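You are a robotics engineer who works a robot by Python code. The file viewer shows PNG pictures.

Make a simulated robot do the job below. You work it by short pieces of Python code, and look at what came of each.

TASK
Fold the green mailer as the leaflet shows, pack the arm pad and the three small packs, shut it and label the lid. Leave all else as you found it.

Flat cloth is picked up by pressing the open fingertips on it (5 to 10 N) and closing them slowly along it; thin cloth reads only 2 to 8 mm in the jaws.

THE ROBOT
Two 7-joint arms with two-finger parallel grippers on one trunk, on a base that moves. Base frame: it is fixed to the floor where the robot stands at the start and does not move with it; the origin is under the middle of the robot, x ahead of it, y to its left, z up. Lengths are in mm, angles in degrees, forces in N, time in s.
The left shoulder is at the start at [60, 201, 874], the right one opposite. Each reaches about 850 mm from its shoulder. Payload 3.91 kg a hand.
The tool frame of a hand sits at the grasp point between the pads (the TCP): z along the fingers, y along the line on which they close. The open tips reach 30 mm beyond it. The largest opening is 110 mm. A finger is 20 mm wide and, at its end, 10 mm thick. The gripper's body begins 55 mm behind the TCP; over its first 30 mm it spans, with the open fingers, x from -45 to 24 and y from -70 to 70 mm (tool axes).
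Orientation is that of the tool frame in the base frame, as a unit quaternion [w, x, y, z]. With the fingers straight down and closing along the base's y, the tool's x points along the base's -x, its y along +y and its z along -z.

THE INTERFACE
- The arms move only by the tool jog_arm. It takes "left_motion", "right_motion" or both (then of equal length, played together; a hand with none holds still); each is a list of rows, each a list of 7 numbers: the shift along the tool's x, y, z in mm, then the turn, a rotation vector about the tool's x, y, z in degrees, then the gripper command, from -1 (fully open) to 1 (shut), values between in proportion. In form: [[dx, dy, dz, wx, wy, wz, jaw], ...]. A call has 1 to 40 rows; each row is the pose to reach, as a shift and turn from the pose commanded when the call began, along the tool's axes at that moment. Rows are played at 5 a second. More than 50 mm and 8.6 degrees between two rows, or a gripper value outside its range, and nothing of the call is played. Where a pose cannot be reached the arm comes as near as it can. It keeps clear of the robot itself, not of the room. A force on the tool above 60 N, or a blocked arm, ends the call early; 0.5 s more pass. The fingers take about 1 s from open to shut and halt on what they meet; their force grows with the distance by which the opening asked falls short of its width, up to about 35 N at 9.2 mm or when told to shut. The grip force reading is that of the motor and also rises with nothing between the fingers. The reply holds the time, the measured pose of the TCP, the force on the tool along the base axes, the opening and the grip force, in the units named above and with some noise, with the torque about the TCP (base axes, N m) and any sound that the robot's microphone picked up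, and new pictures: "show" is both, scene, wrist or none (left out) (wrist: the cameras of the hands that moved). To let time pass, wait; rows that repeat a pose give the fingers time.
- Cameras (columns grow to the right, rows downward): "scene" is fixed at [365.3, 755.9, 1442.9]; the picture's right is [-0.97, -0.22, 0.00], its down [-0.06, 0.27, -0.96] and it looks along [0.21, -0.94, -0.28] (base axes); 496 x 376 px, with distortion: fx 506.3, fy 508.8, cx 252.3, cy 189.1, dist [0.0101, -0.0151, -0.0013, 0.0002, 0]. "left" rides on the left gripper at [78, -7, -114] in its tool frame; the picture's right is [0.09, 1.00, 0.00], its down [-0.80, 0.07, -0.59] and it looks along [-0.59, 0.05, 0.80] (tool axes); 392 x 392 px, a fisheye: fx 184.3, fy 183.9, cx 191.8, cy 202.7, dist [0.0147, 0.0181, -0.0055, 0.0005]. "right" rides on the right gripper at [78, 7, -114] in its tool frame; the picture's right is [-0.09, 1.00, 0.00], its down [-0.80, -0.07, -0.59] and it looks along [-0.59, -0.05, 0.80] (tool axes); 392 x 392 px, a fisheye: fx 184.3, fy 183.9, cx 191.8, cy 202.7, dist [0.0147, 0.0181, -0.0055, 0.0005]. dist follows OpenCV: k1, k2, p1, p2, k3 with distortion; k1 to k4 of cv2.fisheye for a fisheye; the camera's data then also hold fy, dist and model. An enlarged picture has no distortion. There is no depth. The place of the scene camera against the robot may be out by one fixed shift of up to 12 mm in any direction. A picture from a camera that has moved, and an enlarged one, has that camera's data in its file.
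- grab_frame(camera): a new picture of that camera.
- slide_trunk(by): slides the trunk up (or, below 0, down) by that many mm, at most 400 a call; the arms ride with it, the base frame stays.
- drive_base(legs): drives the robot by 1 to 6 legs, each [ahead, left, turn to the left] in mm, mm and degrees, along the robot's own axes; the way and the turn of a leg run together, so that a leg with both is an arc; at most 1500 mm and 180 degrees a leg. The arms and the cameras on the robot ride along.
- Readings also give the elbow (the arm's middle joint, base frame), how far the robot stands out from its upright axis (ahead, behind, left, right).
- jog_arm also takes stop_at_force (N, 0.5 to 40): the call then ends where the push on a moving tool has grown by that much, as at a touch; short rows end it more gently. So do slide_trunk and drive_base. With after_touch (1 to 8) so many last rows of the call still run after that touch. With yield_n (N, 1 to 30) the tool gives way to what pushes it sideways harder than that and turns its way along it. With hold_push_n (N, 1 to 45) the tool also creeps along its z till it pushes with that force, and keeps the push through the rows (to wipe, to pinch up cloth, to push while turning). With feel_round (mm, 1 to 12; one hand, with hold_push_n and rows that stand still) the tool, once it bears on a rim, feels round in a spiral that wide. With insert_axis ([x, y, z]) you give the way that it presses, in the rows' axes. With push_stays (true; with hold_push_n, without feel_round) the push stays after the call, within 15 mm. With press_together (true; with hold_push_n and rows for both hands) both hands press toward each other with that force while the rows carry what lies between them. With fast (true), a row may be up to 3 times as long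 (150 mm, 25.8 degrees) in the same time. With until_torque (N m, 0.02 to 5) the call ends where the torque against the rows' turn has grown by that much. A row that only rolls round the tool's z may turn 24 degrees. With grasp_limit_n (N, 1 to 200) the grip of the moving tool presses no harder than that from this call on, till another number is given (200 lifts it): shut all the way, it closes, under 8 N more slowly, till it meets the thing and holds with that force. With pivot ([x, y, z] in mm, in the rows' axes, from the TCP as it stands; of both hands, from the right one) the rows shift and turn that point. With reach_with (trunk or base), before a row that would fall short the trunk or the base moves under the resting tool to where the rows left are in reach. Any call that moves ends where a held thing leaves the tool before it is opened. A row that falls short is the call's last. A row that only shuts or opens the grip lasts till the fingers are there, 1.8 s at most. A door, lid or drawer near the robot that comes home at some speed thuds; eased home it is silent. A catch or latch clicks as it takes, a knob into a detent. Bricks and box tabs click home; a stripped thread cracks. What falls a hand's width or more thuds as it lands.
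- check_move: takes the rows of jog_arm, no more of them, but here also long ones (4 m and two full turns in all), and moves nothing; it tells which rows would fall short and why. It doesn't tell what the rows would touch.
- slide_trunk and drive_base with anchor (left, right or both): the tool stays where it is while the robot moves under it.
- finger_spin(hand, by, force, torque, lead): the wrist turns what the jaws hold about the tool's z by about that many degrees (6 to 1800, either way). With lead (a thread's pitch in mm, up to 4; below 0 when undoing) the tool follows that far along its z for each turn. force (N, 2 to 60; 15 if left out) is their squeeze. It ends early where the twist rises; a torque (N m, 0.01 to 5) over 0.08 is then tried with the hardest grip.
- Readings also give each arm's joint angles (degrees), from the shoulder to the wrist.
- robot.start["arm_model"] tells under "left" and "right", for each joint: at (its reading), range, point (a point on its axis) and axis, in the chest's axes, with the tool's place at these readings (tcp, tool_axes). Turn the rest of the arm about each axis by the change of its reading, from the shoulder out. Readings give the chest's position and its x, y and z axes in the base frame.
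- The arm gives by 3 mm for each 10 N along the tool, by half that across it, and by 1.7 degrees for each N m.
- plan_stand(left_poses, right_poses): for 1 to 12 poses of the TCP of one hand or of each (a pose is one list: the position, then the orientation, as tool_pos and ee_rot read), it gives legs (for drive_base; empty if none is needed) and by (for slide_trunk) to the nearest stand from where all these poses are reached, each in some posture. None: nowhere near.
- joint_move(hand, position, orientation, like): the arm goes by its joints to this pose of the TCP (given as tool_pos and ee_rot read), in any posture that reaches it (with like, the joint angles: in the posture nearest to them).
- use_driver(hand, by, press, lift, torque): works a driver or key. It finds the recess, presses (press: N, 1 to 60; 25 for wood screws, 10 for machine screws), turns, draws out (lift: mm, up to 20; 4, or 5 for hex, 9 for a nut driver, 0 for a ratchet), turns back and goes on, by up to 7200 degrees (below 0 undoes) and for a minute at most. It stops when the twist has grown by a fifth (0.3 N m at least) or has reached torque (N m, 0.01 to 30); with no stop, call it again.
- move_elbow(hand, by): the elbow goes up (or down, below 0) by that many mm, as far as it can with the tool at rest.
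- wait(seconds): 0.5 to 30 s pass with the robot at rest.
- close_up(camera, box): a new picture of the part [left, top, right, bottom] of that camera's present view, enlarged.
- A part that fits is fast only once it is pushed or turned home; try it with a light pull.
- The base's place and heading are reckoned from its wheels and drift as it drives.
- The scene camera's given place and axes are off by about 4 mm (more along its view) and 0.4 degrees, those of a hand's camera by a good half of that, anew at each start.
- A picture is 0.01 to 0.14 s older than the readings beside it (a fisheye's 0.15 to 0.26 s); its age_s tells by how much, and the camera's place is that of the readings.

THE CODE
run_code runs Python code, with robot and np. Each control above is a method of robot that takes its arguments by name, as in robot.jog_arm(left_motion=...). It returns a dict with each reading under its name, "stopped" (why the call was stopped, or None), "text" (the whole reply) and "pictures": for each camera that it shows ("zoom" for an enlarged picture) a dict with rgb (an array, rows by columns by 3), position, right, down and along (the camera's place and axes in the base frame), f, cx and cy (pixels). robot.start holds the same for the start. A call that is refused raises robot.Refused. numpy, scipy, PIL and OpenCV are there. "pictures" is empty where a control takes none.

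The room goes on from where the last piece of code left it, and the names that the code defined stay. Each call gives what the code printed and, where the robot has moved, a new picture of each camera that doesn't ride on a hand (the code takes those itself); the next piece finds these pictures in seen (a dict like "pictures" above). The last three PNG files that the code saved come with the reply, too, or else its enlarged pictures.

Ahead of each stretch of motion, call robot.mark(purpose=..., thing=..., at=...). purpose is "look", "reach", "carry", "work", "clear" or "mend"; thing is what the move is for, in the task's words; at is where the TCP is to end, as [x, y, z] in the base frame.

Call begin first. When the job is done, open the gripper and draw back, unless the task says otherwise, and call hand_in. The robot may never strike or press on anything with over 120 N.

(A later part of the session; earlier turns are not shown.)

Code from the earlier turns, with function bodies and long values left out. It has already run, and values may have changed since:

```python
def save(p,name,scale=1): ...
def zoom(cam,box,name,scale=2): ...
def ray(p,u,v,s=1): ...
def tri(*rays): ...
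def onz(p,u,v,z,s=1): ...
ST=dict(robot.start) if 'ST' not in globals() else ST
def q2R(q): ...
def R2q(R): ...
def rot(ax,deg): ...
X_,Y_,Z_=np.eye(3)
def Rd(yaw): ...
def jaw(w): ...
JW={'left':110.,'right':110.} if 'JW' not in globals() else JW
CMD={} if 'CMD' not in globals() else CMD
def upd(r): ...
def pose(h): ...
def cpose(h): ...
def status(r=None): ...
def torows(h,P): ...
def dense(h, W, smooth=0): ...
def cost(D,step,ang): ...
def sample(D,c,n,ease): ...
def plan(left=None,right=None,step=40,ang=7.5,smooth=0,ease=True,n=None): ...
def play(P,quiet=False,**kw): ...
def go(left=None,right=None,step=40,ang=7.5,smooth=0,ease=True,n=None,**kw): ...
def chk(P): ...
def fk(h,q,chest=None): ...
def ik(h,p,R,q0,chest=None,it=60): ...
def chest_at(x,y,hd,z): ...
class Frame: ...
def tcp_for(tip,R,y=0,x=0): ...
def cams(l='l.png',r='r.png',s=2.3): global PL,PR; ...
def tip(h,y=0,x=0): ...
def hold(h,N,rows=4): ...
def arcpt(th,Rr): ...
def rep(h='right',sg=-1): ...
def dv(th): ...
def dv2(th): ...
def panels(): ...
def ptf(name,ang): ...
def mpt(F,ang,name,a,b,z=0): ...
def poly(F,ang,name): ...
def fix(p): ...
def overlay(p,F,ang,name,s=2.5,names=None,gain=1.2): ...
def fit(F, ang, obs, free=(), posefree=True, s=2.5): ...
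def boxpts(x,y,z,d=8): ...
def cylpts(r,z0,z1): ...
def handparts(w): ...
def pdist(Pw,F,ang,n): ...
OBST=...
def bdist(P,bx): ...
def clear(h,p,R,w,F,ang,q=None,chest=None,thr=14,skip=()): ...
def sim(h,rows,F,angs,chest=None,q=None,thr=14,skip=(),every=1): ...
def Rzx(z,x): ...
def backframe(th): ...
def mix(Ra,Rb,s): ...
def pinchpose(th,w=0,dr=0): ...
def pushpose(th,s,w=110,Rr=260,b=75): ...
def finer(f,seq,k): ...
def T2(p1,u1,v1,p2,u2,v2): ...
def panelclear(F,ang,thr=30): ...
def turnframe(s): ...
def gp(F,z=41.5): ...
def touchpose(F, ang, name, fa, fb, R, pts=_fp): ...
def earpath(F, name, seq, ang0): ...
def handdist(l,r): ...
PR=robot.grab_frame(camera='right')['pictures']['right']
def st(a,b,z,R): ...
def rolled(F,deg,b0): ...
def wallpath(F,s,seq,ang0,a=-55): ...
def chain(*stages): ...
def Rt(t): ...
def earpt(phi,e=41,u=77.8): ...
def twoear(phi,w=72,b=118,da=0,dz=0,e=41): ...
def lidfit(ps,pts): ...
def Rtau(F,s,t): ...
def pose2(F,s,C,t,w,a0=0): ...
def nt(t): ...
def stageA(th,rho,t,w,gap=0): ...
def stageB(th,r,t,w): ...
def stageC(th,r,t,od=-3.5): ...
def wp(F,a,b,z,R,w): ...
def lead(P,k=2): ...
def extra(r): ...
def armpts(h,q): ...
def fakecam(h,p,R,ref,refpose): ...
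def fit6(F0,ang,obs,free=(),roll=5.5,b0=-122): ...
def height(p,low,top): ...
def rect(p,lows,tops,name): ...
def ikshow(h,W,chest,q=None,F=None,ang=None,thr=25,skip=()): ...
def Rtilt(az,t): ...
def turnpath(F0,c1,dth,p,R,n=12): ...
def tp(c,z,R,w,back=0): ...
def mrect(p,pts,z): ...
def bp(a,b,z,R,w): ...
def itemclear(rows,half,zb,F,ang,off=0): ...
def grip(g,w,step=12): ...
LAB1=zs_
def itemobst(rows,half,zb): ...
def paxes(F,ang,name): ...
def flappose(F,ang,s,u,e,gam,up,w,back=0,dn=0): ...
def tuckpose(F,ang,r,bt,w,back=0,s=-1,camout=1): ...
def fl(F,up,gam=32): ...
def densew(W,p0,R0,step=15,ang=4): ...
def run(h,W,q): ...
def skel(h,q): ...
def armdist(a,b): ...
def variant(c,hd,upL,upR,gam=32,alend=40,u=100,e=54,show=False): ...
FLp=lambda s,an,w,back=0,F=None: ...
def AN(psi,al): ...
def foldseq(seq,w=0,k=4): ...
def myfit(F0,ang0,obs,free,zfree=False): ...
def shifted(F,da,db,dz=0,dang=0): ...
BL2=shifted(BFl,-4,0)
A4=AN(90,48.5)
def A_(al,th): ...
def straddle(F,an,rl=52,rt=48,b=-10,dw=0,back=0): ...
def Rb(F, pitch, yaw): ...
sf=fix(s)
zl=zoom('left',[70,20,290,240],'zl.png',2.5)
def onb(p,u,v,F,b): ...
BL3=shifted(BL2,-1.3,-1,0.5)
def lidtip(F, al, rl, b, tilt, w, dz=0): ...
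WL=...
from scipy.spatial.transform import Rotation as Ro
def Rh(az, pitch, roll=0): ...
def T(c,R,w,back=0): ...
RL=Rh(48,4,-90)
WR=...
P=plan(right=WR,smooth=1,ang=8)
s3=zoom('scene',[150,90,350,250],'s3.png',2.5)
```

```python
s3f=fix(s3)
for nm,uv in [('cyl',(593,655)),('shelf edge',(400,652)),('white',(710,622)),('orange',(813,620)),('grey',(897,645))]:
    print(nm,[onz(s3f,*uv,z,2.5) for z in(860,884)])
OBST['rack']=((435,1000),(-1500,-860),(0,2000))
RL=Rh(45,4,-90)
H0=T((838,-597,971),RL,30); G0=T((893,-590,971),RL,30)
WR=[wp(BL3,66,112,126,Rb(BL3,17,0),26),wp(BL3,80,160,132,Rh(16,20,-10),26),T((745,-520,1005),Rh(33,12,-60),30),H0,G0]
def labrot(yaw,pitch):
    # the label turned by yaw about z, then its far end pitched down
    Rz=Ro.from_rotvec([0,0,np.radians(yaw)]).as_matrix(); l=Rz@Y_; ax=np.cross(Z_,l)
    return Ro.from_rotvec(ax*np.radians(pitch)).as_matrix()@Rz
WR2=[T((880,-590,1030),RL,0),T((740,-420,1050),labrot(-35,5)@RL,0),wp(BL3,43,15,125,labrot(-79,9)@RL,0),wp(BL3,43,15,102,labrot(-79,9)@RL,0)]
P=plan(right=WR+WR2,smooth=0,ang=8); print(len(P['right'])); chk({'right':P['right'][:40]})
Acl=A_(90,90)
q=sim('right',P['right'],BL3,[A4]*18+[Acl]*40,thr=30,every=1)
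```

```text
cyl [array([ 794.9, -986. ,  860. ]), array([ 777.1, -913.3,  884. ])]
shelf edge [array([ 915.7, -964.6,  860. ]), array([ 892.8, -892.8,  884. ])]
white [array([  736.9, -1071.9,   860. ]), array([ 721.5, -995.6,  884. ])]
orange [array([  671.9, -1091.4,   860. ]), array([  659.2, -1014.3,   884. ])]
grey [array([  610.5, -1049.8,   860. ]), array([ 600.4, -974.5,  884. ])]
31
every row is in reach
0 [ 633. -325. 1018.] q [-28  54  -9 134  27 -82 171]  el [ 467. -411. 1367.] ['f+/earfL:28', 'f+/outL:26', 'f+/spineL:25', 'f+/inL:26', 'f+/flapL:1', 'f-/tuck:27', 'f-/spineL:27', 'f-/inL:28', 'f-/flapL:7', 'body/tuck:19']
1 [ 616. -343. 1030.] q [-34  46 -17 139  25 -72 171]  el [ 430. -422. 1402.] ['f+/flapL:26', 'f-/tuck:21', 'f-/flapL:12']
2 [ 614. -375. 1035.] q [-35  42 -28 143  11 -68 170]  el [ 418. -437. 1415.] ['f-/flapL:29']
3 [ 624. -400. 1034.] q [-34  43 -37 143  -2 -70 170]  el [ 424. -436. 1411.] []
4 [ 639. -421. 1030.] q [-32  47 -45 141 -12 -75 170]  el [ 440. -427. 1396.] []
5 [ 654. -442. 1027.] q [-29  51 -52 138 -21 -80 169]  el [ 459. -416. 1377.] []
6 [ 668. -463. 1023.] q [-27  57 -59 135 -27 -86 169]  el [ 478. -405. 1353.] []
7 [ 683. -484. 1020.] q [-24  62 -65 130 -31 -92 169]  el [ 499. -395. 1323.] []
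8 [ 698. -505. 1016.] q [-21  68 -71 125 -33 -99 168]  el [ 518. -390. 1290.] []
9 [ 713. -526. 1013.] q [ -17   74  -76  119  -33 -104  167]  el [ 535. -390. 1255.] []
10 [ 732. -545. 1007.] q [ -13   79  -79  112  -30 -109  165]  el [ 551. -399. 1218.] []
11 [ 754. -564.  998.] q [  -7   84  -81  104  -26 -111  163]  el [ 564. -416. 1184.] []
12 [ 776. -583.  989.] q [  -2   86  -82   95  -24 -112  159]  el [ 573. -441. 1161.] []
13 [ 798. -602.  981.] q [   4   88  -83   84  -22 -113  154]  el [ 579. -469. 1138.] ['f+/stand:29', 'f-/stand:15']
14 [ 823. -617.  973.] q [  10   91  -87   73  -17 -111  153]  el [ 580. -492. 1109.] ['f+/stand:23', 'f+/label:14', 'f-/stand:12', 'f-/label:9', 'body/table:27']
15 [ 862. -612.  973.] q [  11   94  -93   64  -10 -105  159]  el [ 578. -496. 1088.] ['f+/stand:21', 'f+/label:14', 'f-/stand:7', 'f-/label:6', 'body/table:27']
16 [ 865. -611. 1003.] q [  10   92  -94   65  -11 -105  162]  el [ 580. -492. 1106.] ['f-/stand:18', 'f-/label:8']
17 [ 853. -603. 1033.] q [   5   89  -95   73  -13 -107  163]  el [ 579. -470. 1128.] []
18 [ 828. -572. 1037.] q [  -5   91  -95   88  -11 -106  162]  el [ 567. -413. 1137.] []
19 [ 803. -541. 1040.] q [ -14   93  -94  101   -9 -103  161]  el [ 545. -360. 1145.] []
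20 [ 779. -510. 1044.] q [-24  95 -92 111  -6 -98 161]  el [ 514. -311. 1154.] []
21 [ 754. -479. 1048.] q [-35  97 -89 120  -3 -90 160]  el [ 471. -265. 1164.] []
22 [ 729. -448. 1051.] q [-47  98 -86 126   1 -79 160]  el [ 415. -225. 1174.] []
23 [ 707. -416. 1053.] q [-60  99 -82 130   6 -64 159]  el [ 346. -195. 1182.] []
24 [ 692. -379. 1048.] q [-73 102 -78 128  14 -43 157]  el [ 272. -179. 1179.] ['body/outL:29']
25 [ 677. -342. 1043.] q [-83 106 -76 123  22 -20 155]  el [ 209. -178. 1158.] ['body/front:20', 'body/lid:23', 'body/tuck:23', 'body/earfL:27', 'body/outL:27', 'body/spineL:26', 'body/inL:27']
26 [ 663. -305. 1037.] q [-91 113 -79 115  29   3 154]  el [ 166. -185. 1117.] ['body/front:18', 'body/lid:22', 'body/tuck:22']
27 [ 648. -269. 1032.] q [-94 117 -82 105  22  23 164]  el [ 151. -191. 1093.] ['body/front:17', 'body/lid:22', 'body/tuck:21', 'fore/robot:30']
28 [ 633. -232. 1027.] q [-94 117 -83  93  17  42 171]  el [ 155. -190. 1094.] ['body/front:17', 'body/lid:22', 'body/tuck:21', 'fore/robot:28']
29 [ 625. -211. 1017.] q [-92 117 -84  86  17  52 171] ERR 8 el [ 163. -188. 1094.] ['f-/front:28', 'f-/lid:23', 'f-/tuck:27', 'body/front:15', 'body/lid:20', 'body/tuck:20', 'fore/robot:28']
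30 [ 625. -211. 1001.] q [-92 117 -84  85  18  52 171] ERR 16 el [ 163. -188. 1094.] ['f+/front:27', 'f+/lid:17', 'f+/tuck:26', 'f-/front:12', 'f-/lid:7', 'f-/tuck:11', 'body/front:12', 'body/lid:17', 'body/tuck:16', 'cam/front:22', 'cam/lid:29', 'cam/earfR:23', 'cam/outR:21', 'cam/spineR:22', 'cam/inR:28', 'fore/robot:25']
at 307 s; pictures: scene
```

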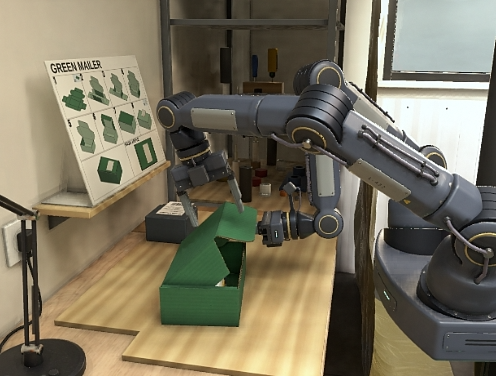

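```python
pr,Rr=cpose('right')
WLs=[straddle(BL3,A_(al,th)) for al,th in[(47.6,53),(48,70),(48.6,90),(49.5,111)]]
WR=[wp(BL3,66,112,126,Rb(BL3,17,0),26),wp(BL3,82,170,135,Rh(16,20,-14),28),wp(BL3,72,205,138,Rh(19,20,-24),30)]
P=chain(dict(left=[WLs[0]],n=3),dict(right=[(pr,Rr,26)],n=3),dict(right=WR[:2],n=4,ease=False),dict(left=WLs[1:],right=WR[2:],n=8))
P['right']=[(x[0],x[1],(0 if i<2 else max(26,x[2]))) for i,x in enumerate(P['right'])]
ws=[x[2] for x in P['left']]; ws=ws[1:]+ws[-1:]
P['left']=[(x[0],x[1],w) for x,w in zip(P['left'],ws)]
print(np.round(ws,1)); chk(P)
q=sim('right',P['right'],BL3,[A4]*len(P['right']),thr=25,every=2)
print([round(float(handdist(a,b))) for a,b in zip(P['left'],P['right'])])
```

```text
[91.8 91.6 91.6 91.6 91.6 91.6 91.6 91.6 91.6 89.6 86.1 81.9 77.3 72.5 66.9 62.7 60.5 60.5]
every row is in reach
0 [ 647. -319. 1010.] q [-24  58  -6 130  26 -88 171]  el [ 489. -408. 1342.] ['f+/front:24', 'f+/earfL:22', 'f+/outL:20', 'f+/spineL:18', 'f+/inL:19', 'f+/flapL:-1', 'f-/spineL:20', 'f-/inL:21', 'f-/flapL:4', 'body/tuck:20']
2 [ 647. -319. 1010.] q [-24  58  -6 130  26 -88 171]  el [ 489. -408. 1342.] ['f+/front:24', 'f+/earfL:22', 'f+/outL:19', 'f+/spineL:18', 'f+/inL:20', 'f+/flapL:5', 'f-/flapL:17', 'body/tuck:20']
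4 [ 647. -319. 1010.] q [-24  58  -6 130  26 -88 171]  el [ 489. -408. 1342.] ['f+/front:24', 'f+/earfL:22', 'f+/outL:19', 'f+/spineL:18', 'f+/inL:20', 'f+/flapL:5', 'f-/flapL:17', 'body/tuck:20']
6 [ 627. -328. 1023.] q [-30  51 -10 135  28 -79 171]  el [ 456. -415. 1379.] ['f+/flapL:10', 'f-/tuck:24', 'f-/flapL:13', 'body/tuck:23']
8 [ 615. -370. 1035.] q [-37  43 -27 143  14 -69 170]  el [ 417. -429. 1413.] ['f-/flapL:25']
10 [ 615. -398. 1040.] q [-38  41 -38 145   1 -67 169]  el [ 407. -436. 1421.] []
12 [ 620. -408. 1041.] q [-38  41 -42 145  -4 -67 169]  el [ 408. -436. 1420.] []
14 [ 625. -418. 1041.] q [-37  41 -46 144 -10 -67 169]  el [ 410. -436. 1419.] []
16 [ 629. -427. 1042.] q [-37  42 -50 143 -15 -67 169]  el [ 412. -436. 1418.] []
17 [ 630. -429. 1042.] q [-37  42 -51 143 -16 -68 169]  el [ 413. -436. 1418.] []
[70, 63, 58, 58, 58, 58, 66, 86, 110, 137, 140, 146, 143, 135, 128, 123, 118, 116]
at 307 s; pictures: scene
```

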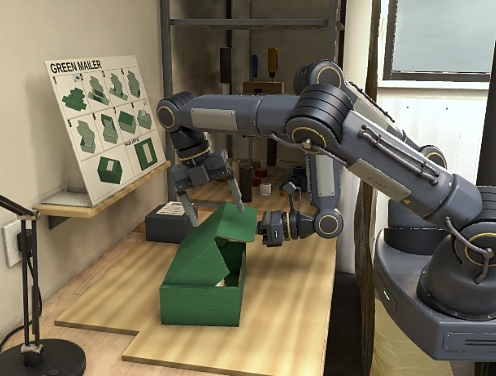

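```python
w0=JW['left']; ws=[w0]*9+[88.5,85,81,76.5,71.5,66,62.2,58.8,58.8]
P['left']=[(x[0],x[1],w) for x,w in zip(P['left'],ws)]
robot.mark(purpose='work',thing='tuck flap of the mailer lid (bend it in)',at=[float(v) for v in WLs[-1][0]])
r=play(P); extra(r)
A5=A_(49.5,111)
cams(None,None); overlay(PR,BL3,A5,'or.png')
s=zoom('scene',[130,180,290,330],'s.png',2.5); sf=fix(s); overlay(sf,BL3,A5,'so.png')
```

```text
t 311.4 stopped: None ['stops so far: 1']
l [ 654.5 -202.1 1065. ] z [0.2, 0.039, -0.979] F [-2.2, -1.1, 3.5] T [-0.02, 0.09, -0.02] w 59.1 0.9 q [-12.0, 44.0, 23.0, 85.0, 134.0, -61.0, -38.0] el [379.0, -38.0, 1379.0]
r [ 629.1 -426.5 1043.2] z [0.886, 0.313, -0.342] F [0.9, -0.4, 0.7] T [-0.01, 0.02, -0.02] w 30.0 0.0 q [-8.0, 30.0, -16.0, 144.0, -10.0, -62.0, 145.0] el [424.0, -558.0, 1419.0]
EXTRA []
at 311 s; pictures: scene, or.png, s.png, so.png
```

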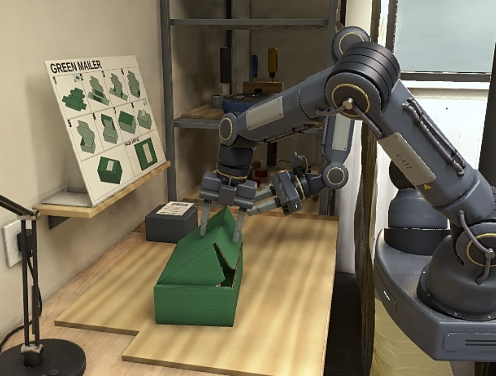

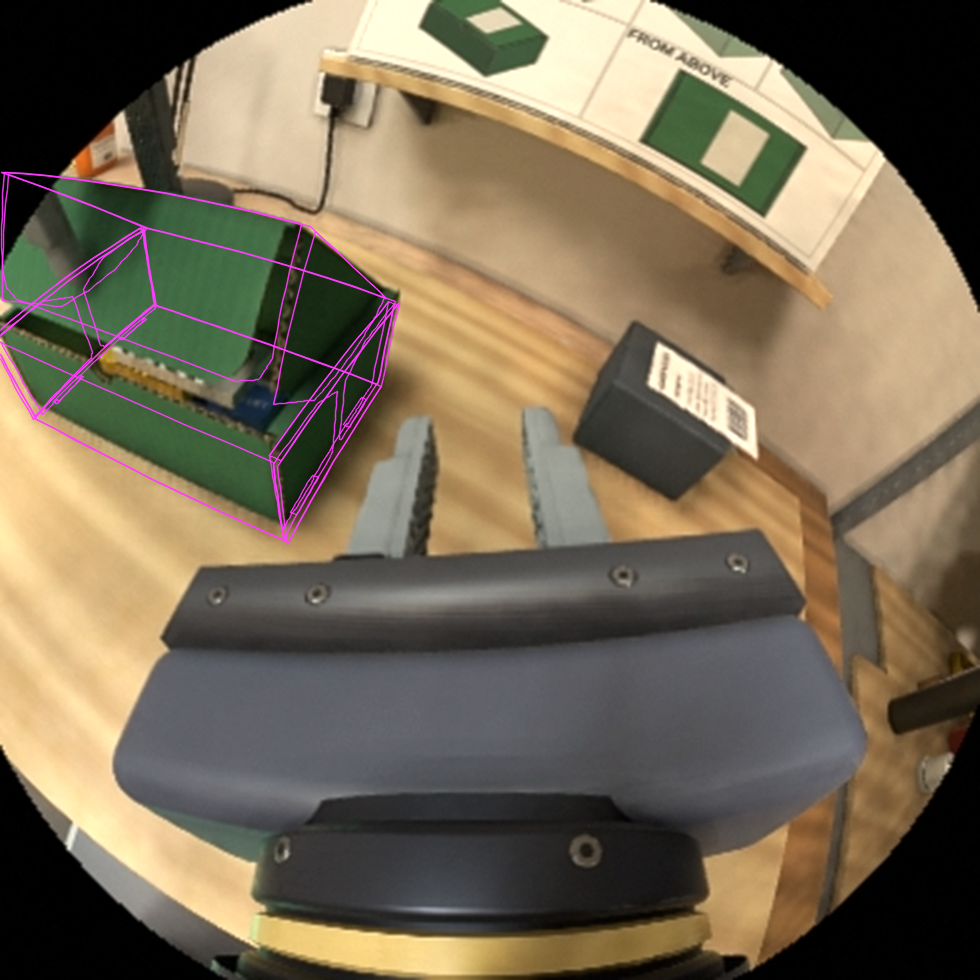

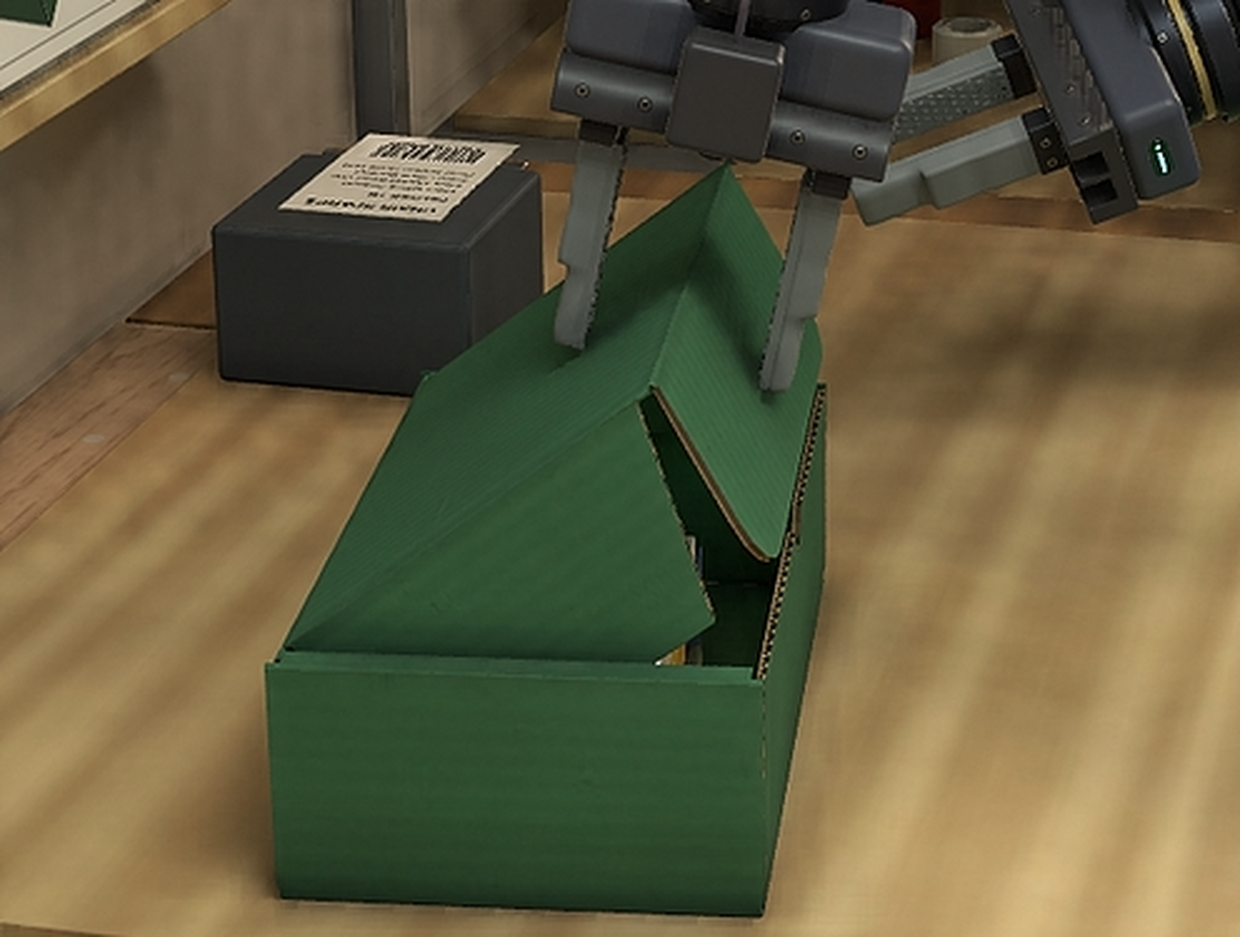

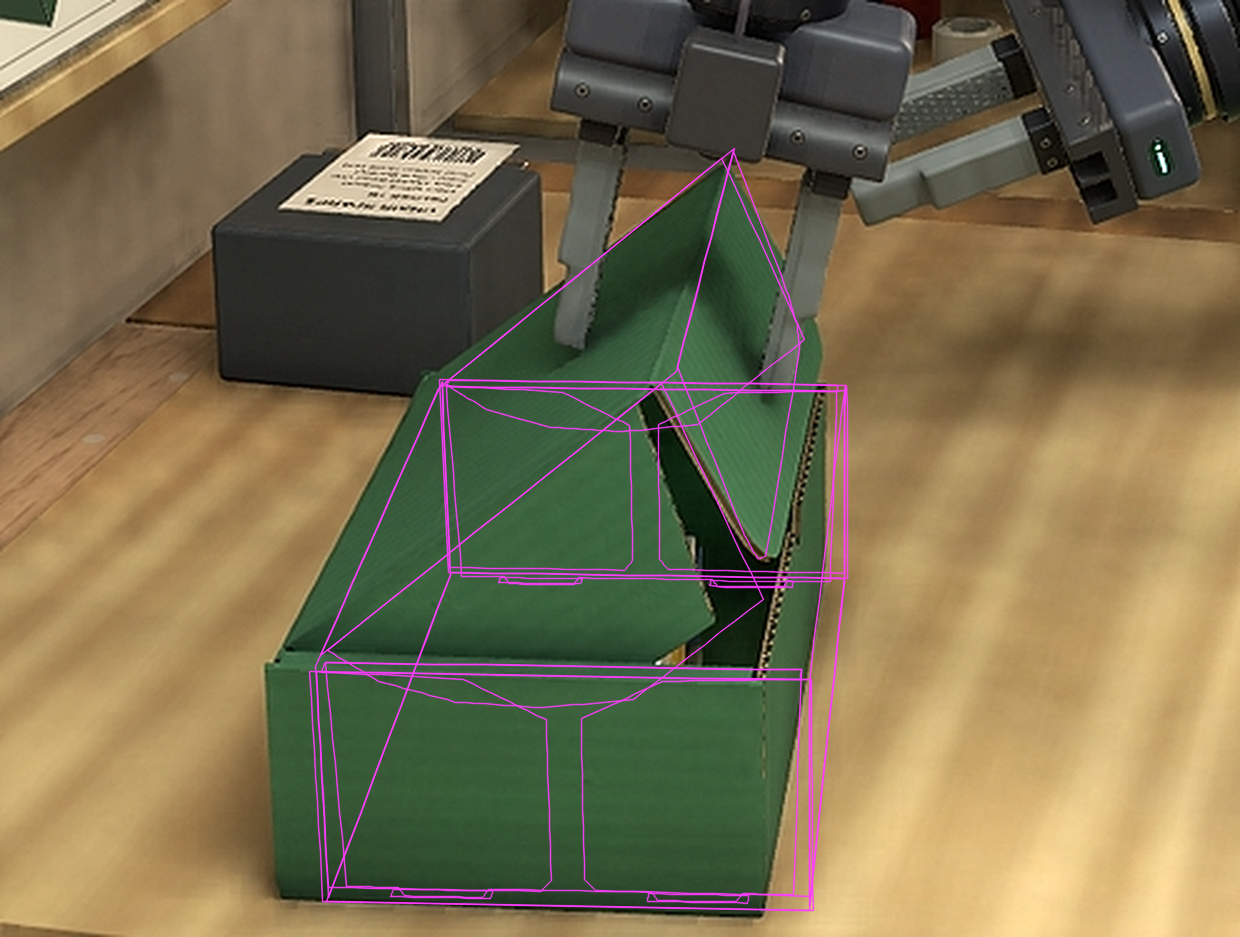

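```python
def report(sf,F,pts):
    for nm,uv,b in pts: print(nm,onb(sf,*uv,F,b))
report(sf,BL3,[('crease L',(652,386),-110),('crease R',(727,163),110),('tuck tip L',(776,556),-92),('tuck tip R',(821,352),92),('top back L',(265,664),-122),('top front L',(763,683),-122),('front wall in L',(755,677),-114),('bot front L',(762,915),-122),('bot back L',(281,896),-122),('top front R',(826,384),122),('top back R',(422,374),122),('finger lid',(581,348),-21),('finger tuck',(761,388),-21)])
for y in (-29.5,29.5): print(BL3.inv(tip('left',y=y,x=-10)))
s2=zoom('scene',[190,215,250,275],'s2.png',2)
```

```text
crease L [  29.7 -110.   173.5]
crease R [ 34.5 110.  172.4]
tuck tip L [ 65.6 -92.  109.1]
tuck tip R [ 69.9  92.  105. ]
top back L [ -91.2 -122.    84.2]
top front L [  63.3 -122.    80.4]
front wall in L [  60.3 -114.    78.2]
bot front L [  62.1 -122.    -0.7]
bot back L [ -90.6 -122.     3. ]
top front R [ 70.1 122.   80. ]
top back R [-85. 122.  82.]
finger lid [ -3.9 -21.  150.3]
finger tuck [ 56.1 -21.  136.8]
[ -2.1 -19.1 147.5]
[ 55.6 -19.1 135.5]
at 311 s; pictures: s2.png
```

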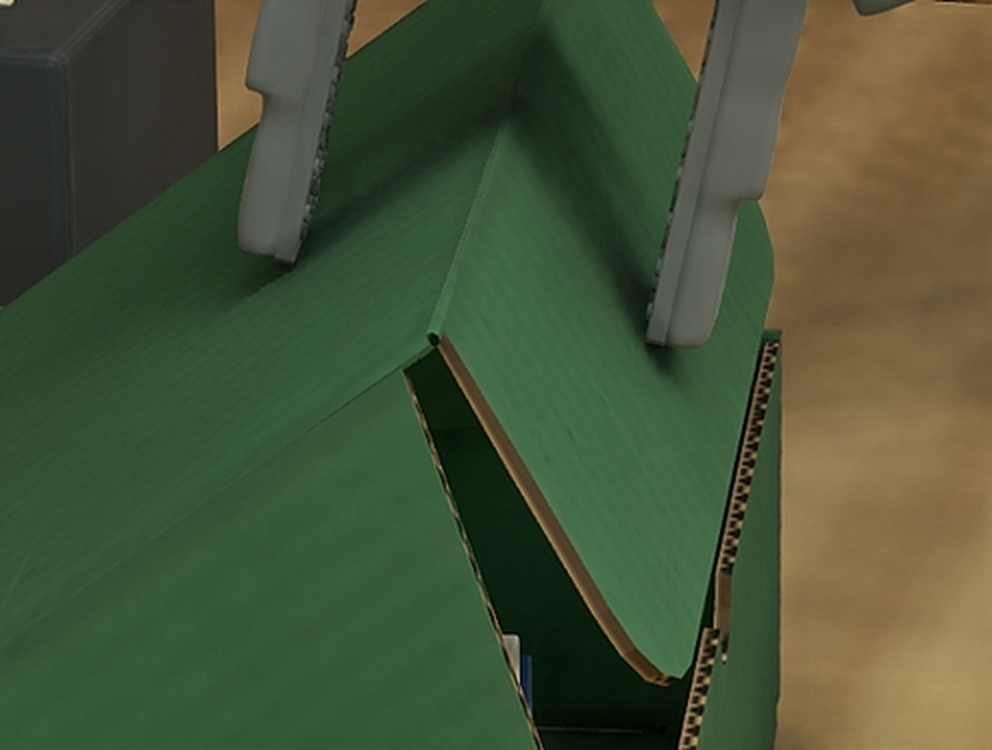

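```python
BL4=shifted(BL3,-10.1,0,0,-1.5)
A5=A_(53.6,98.7)
print(BL3.inv(mpt(BL4,A5,'lid',-307.5,0,-2.3)),BL3.inv(mpt(BL4,A5,'tuck',-382.5,0,-2.3)))
WLs=[straddle(BL4,A_(54.2,101),rl=43,rt=42.5,dw=-1.2),straddle(BL4,A_(56,107),rl=43,rt=42,dw=-1.5),straddle(BL4,A_(58.5,111),rl=43,rt=42,dw=-1.5)]
for x in [ (cpose('left')[0],cpose('left')[1],JW['left'])]+WLs: 
    z=BL4.R.T@x[1][:,2]; print(BL4.inv(x[0]),round(np.degrees(np.arctan2(z[0],-z[2])),1),round(x[2],1))
P=plan(left=WLs,n=6)
ws=[55.5,55.5,52.4,52.4,49.3,49.3]
P['left']=[(x[0],x[1],w) for x,w in zip(P['left'],ws)]
robot.mark(purpose='work',thing='tuck flap of the mailer lid (bend it in)',at=[float(v) for v in WLs[-1][0]])
r=play(P); extra(r)
A6=A_(58.5,111)
s=zoom('scene',[130,180,290,330],'s.png',2.5); sf=fix(s); overlay(sf,BL4,A6,'so.png')
zr=zoom('right',[0,60,170,230],'zr.png',2.5)
```

```text
[ 32.2  -1.1 171.9] [ 70.4  -2.1 104.7]
[ 42.1  -8.9 169.5] -11.9 58.8
[ 43.8 -10.  167.4] -14.3 56.7
[ 45.6 -10.  162.5] -18.7 52.8
[ 48.6 -10.  156.3] -23.1 50.4
t 313.3 stopped: stopped in row 6 (left hand): the held thing left the tool; the commanded pose is now the measured one ['stops so far: 1', 'stopped in row 6 (left hand): the held thing left the tool; the commanded pose is now the measured one']
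l [ 648.6 -201.  1054.5] z [0.388, 0.065, -0.919] F [-2.1, -0.2, 2.0] T [0.02, 0.06, -0.01] w 50.0 3.1 q [-15.0, 40.0, 18.0, 96.0, 122.0, -47.0, -26.0] el [358.0, -44.0, 1396.0]
r [ 629.  -426.6 1043.2] z [0.885, 0.314, -0.343] F [-0.3, -0.2, 1.0] T [-0.01, 0.0, 0.0] w 30.0 0.1 q [-8.0, 30.0, -16.0, 144.0, -10.0, -62.0, 145.0] el [424.0, -558.0, 1419.0]
EXTRA ['stopped in row 6 (left hand): the held thing left the tool; the commanded pose is now the measured one']
at 313 s; pictures: scene, s.png, so.png, zr.png
```

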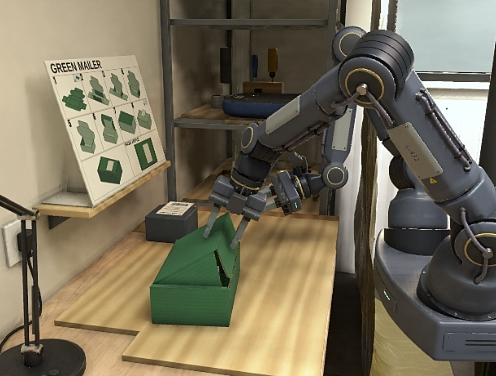

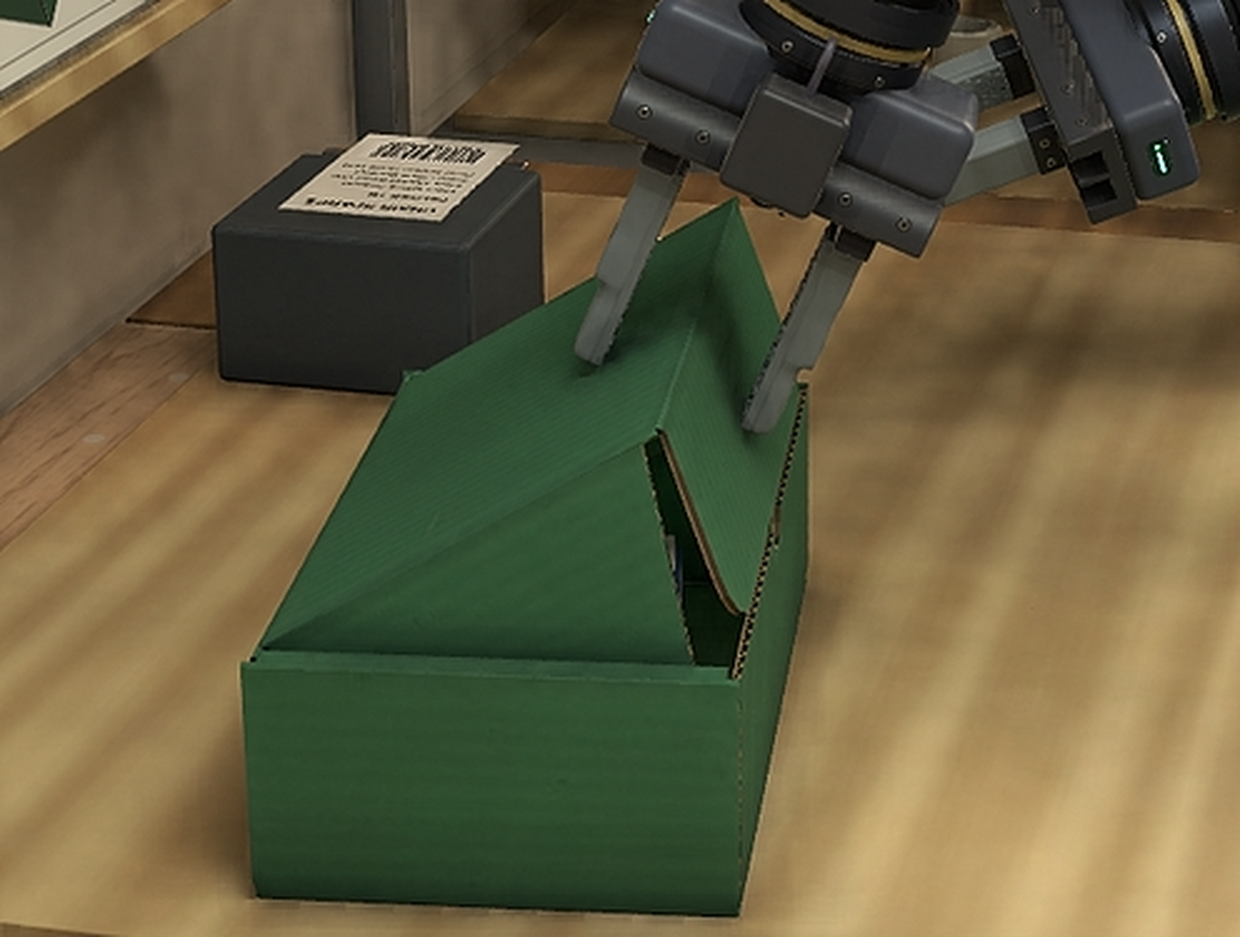

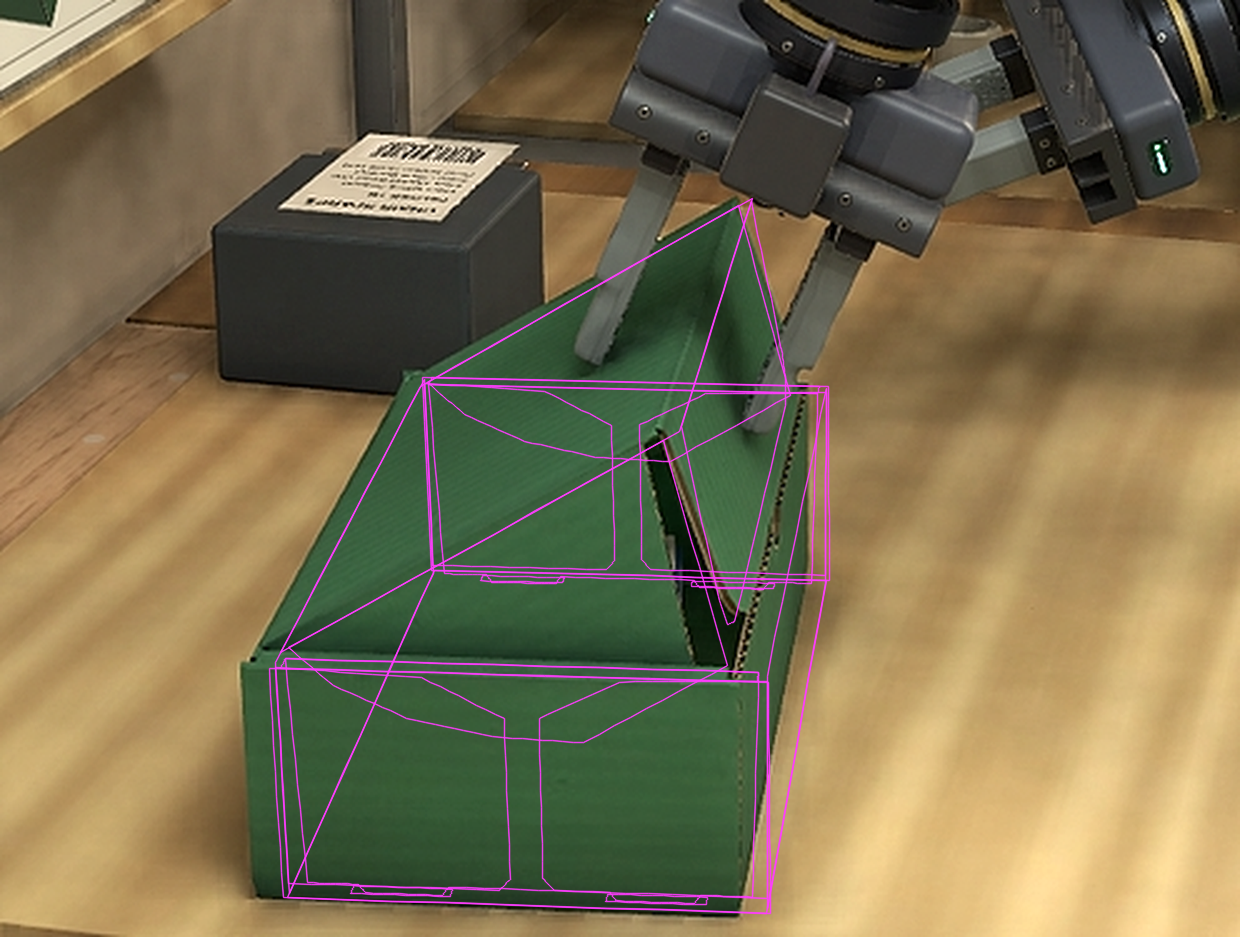

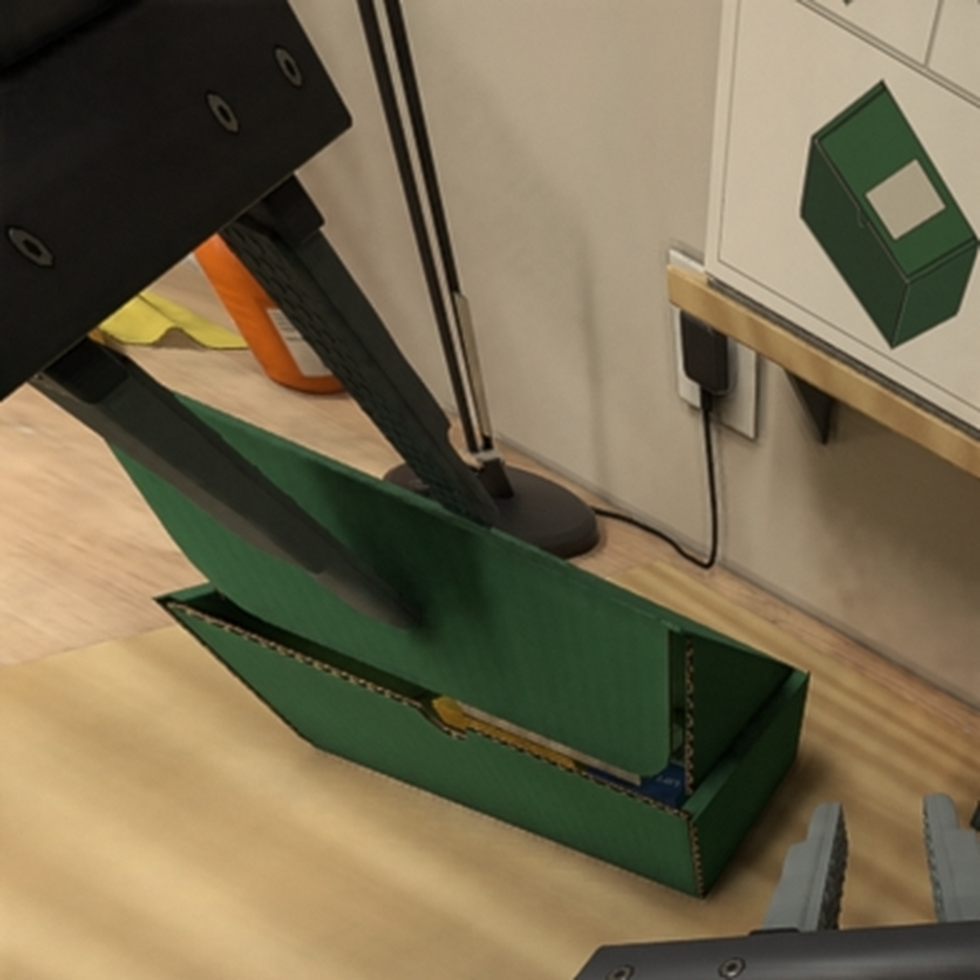

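```python
CMD.pop('left',None)
report(sf,BL4,[('crease L',(658,431),-110),('crease R',(737,198),110),('tuck tip L',(743,610),-92),('top back L',(241,663),-122),('top front L',(741,683),-122),('front wall in L',(733,677),-114),('bot front L',(738,916),-122),('bot back L',(256,896),-122),('top front R',(807,384),122),('top back R',(404,372),122),('finger lid',(599,365),-20),('finger tuck',(744,429),-20)])
for y in (-25,25): print(BL4.inv(tip('left',y=y,x=-10)))
s2=zoom('scene',[190,220,250,280],'s2.png',2)
cams('l.png',None)
```

```text
crease L [  44.3 -110.   159.2]
crease R [ 45.3 110.  159.2]
tuck tip L [ 67.6 -92.   91.1]
top back L [ -86.  -122.    83.2]
top front L [  70.  -122.    81.2]
front wall in L [  66.6 -114.    79. ]
bot front L [  68.  -122.    -0.1]
bot back L [ -85.9 -122.     1.4]
top front R [ 69.9 122.   80.7]
top back R [-85.5 122.   81.8]
finger lid [ 12.5 -20.  144. ]
finger tuck [ 60.9 -20.  122.1]
[ 14.1 -20.2 142.6]
[ 60.1 -19.9 123. ]
at 313 s; pictures: s2.png, l.png
```

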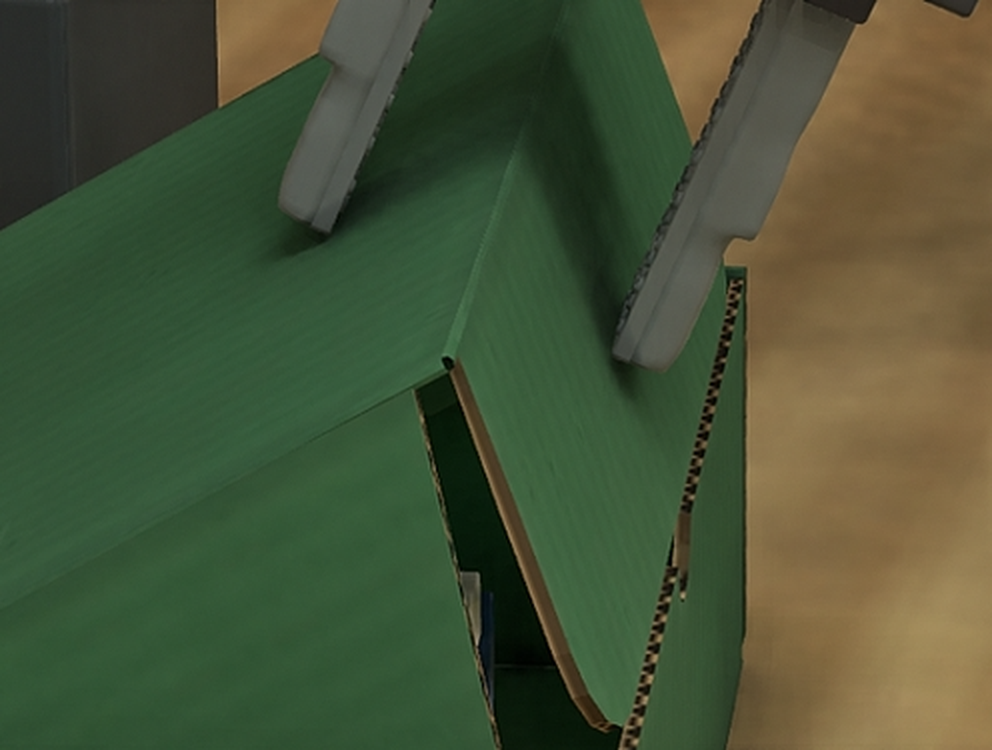

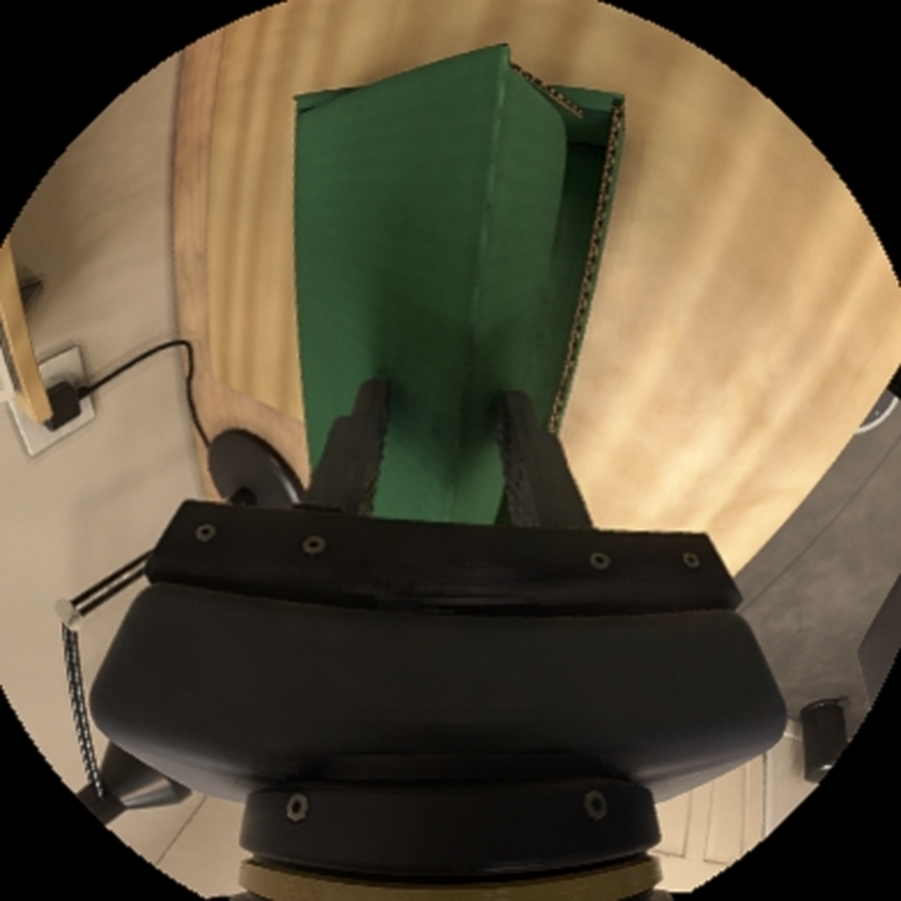

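```python
def two(F,cl,ct,b=-10):
    cl=F(cl[0],b,cl[1]); ct=F(ct[0],b,ct[1]); d=ct-cl; w=np.linalg.norm(d); d/=w; x=F.R[:,1]; z=np.cross(x,d); z*=-np.sign(z[2])
    R=Rzx(z,x); return (tcp_for((cl+ct)/2,R),R,w)
BL5=shifted(BL4,-7.7,0,0,0)
def lidpt(al,rl,F=BL5,G=BL4): q=G.inv(mpt(F,A_(al,100),'lid',-(307.5-rl),0,-2.3)); return np.array([q[0],q[2]])
def tuckpt(al,th,rt,F=BL5,G=BL4): q=G.inv(mpt(F,A_(al,th),'tuck',-(307.5+rt),0,-2.3)); return np.array([q[0],q[2]])
print(lidpt(59.3,0),lidpt(59.3,36),tuckpt(59.3,100.5,40),tuckpt(59.3,100.5,75),lidpt(57,85),tuckpt(57,100.5,40),tuckpt(57,109,40),tuckpt(57,109,75))
cl0=np.array([14.1,142.6]); ct0=np.array([60.1,123.0])
cl1=lidpt(57,85)+[0,-0.5]; ct1=np.array([58.8,129.0]); ct2=np.array([50.5,128.0])
rows=[]
n=7
for i in range(1,n+1):
    t=i/n; rows.append(two(BL4,cl0+(cl1-cl0)*t+[0,5*np.sin(np.pi*t)],ct0+(ct1-ct0)*min(1,t*1.5)))
for t in (1/3,2/3,1,1): rows.append(two(BL4,cl1+[0,-0.5*t],ct1+(ct2-ct1)*t))
ws=np.array([x[2] for x in rows]); print(ws)
ws2=[60,66,72.5,79,85,90,90,86.5,83.3,80.2,80.2]
P={'left':[(x[0],x[1],w) for x,w in zip(rows,ws2)]}
for x in rows:
    z=BL4.R.T@x[1][:,2]; print(BL4.inv(x[0]),round(np.degrees(np.arctan2(z[0],-z[2])),1),round(x[2],1))
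chk(P)
```

```text
[ 43.  159.6] [ 12.  141.2] [ 60.1 120.9] [72.2 88. ] [-31.6 118.4] [ 58.4 126.6] [ 52.9 124.5] [61.4 90.5]
[54.9 60.1 65.5 71.2 77.3 84.  91.  88.3 85.5 82.7 82.7]
[ 43.  -10.  161.3] -18.0 54.9
[ 37.2 -10.  161.7] -13.3 60.1
[ 31.5 -10.  161.5] -8.8 65.5
[ 25.7 -10.  160.7] -4.2 71.2
[ 20.1 -10.  158.9] 0.1 77.3
[ 14.9 -10.  156.2] 3.7 84.0
[  9.9 -10.  153.2] 7.0 91.0
[  8.5 -10.  152.9] 7.1 88.3
[  7.1 -10.  152.7] 7.3 85.5
[  5.6 -10.  152.4] 7.4 82.7
[  5.6 -10.  152.4] 7.4 82.7
every row is in reach
at 313 s; pictures: scene
```

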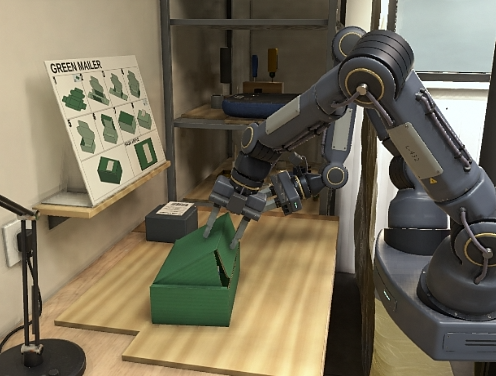

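```python
robot.mark(purpose='work',thing='tuck flap of the mailer lid (bend it in)',at=[float(v) for v in rows[-1][0]])
r=play(P); extra(r)
A6=A_(57,108)
s=zoom('scene',[130,180,290,330],'s.png',2.5); sf=fix(s); overlay(sf,BL5,A6,'so.png')
s2=zoom('scene',[190,220,250,280],'s2.png',2)
for y in (-ST['left_width']/2,ST['left_width']/2): print(BL4.inv(tip('left',y=y,x=-10)))
```

```text
t 315.8 stopped: None ['stops so far: 1']
l [ 689.9 -193.6 1046.1] z [-0.129, -0.016, -0.992] F [-3.0, -1.3, 3.0] T [-0.05, 0.0, -0.01] w 80.5 1.5 q [-10.0, 61.0, 26.0, 56.0, 143.0, -86.0, -55.0] el [441.0, -51.0, 1309.0]
r [ 629.1 -426.7 1043.2] z [0.886, 0.313, -0.342] F [0.0, -0.6, 0.0] T [-0.02, 0.01, -0.02] w 30.0 0.1 q [-8.0, 30.0, -16.0, 144.0, -10.0, -62.0, 145.0] el [424.0, -558.0, 1419.0]
EXTRA []
[-29.2 -20.4 117.1]
[ 50.6 -20.8 127.5]
at 316 s; pictures: scene, s.png, so.png, s2.png
```

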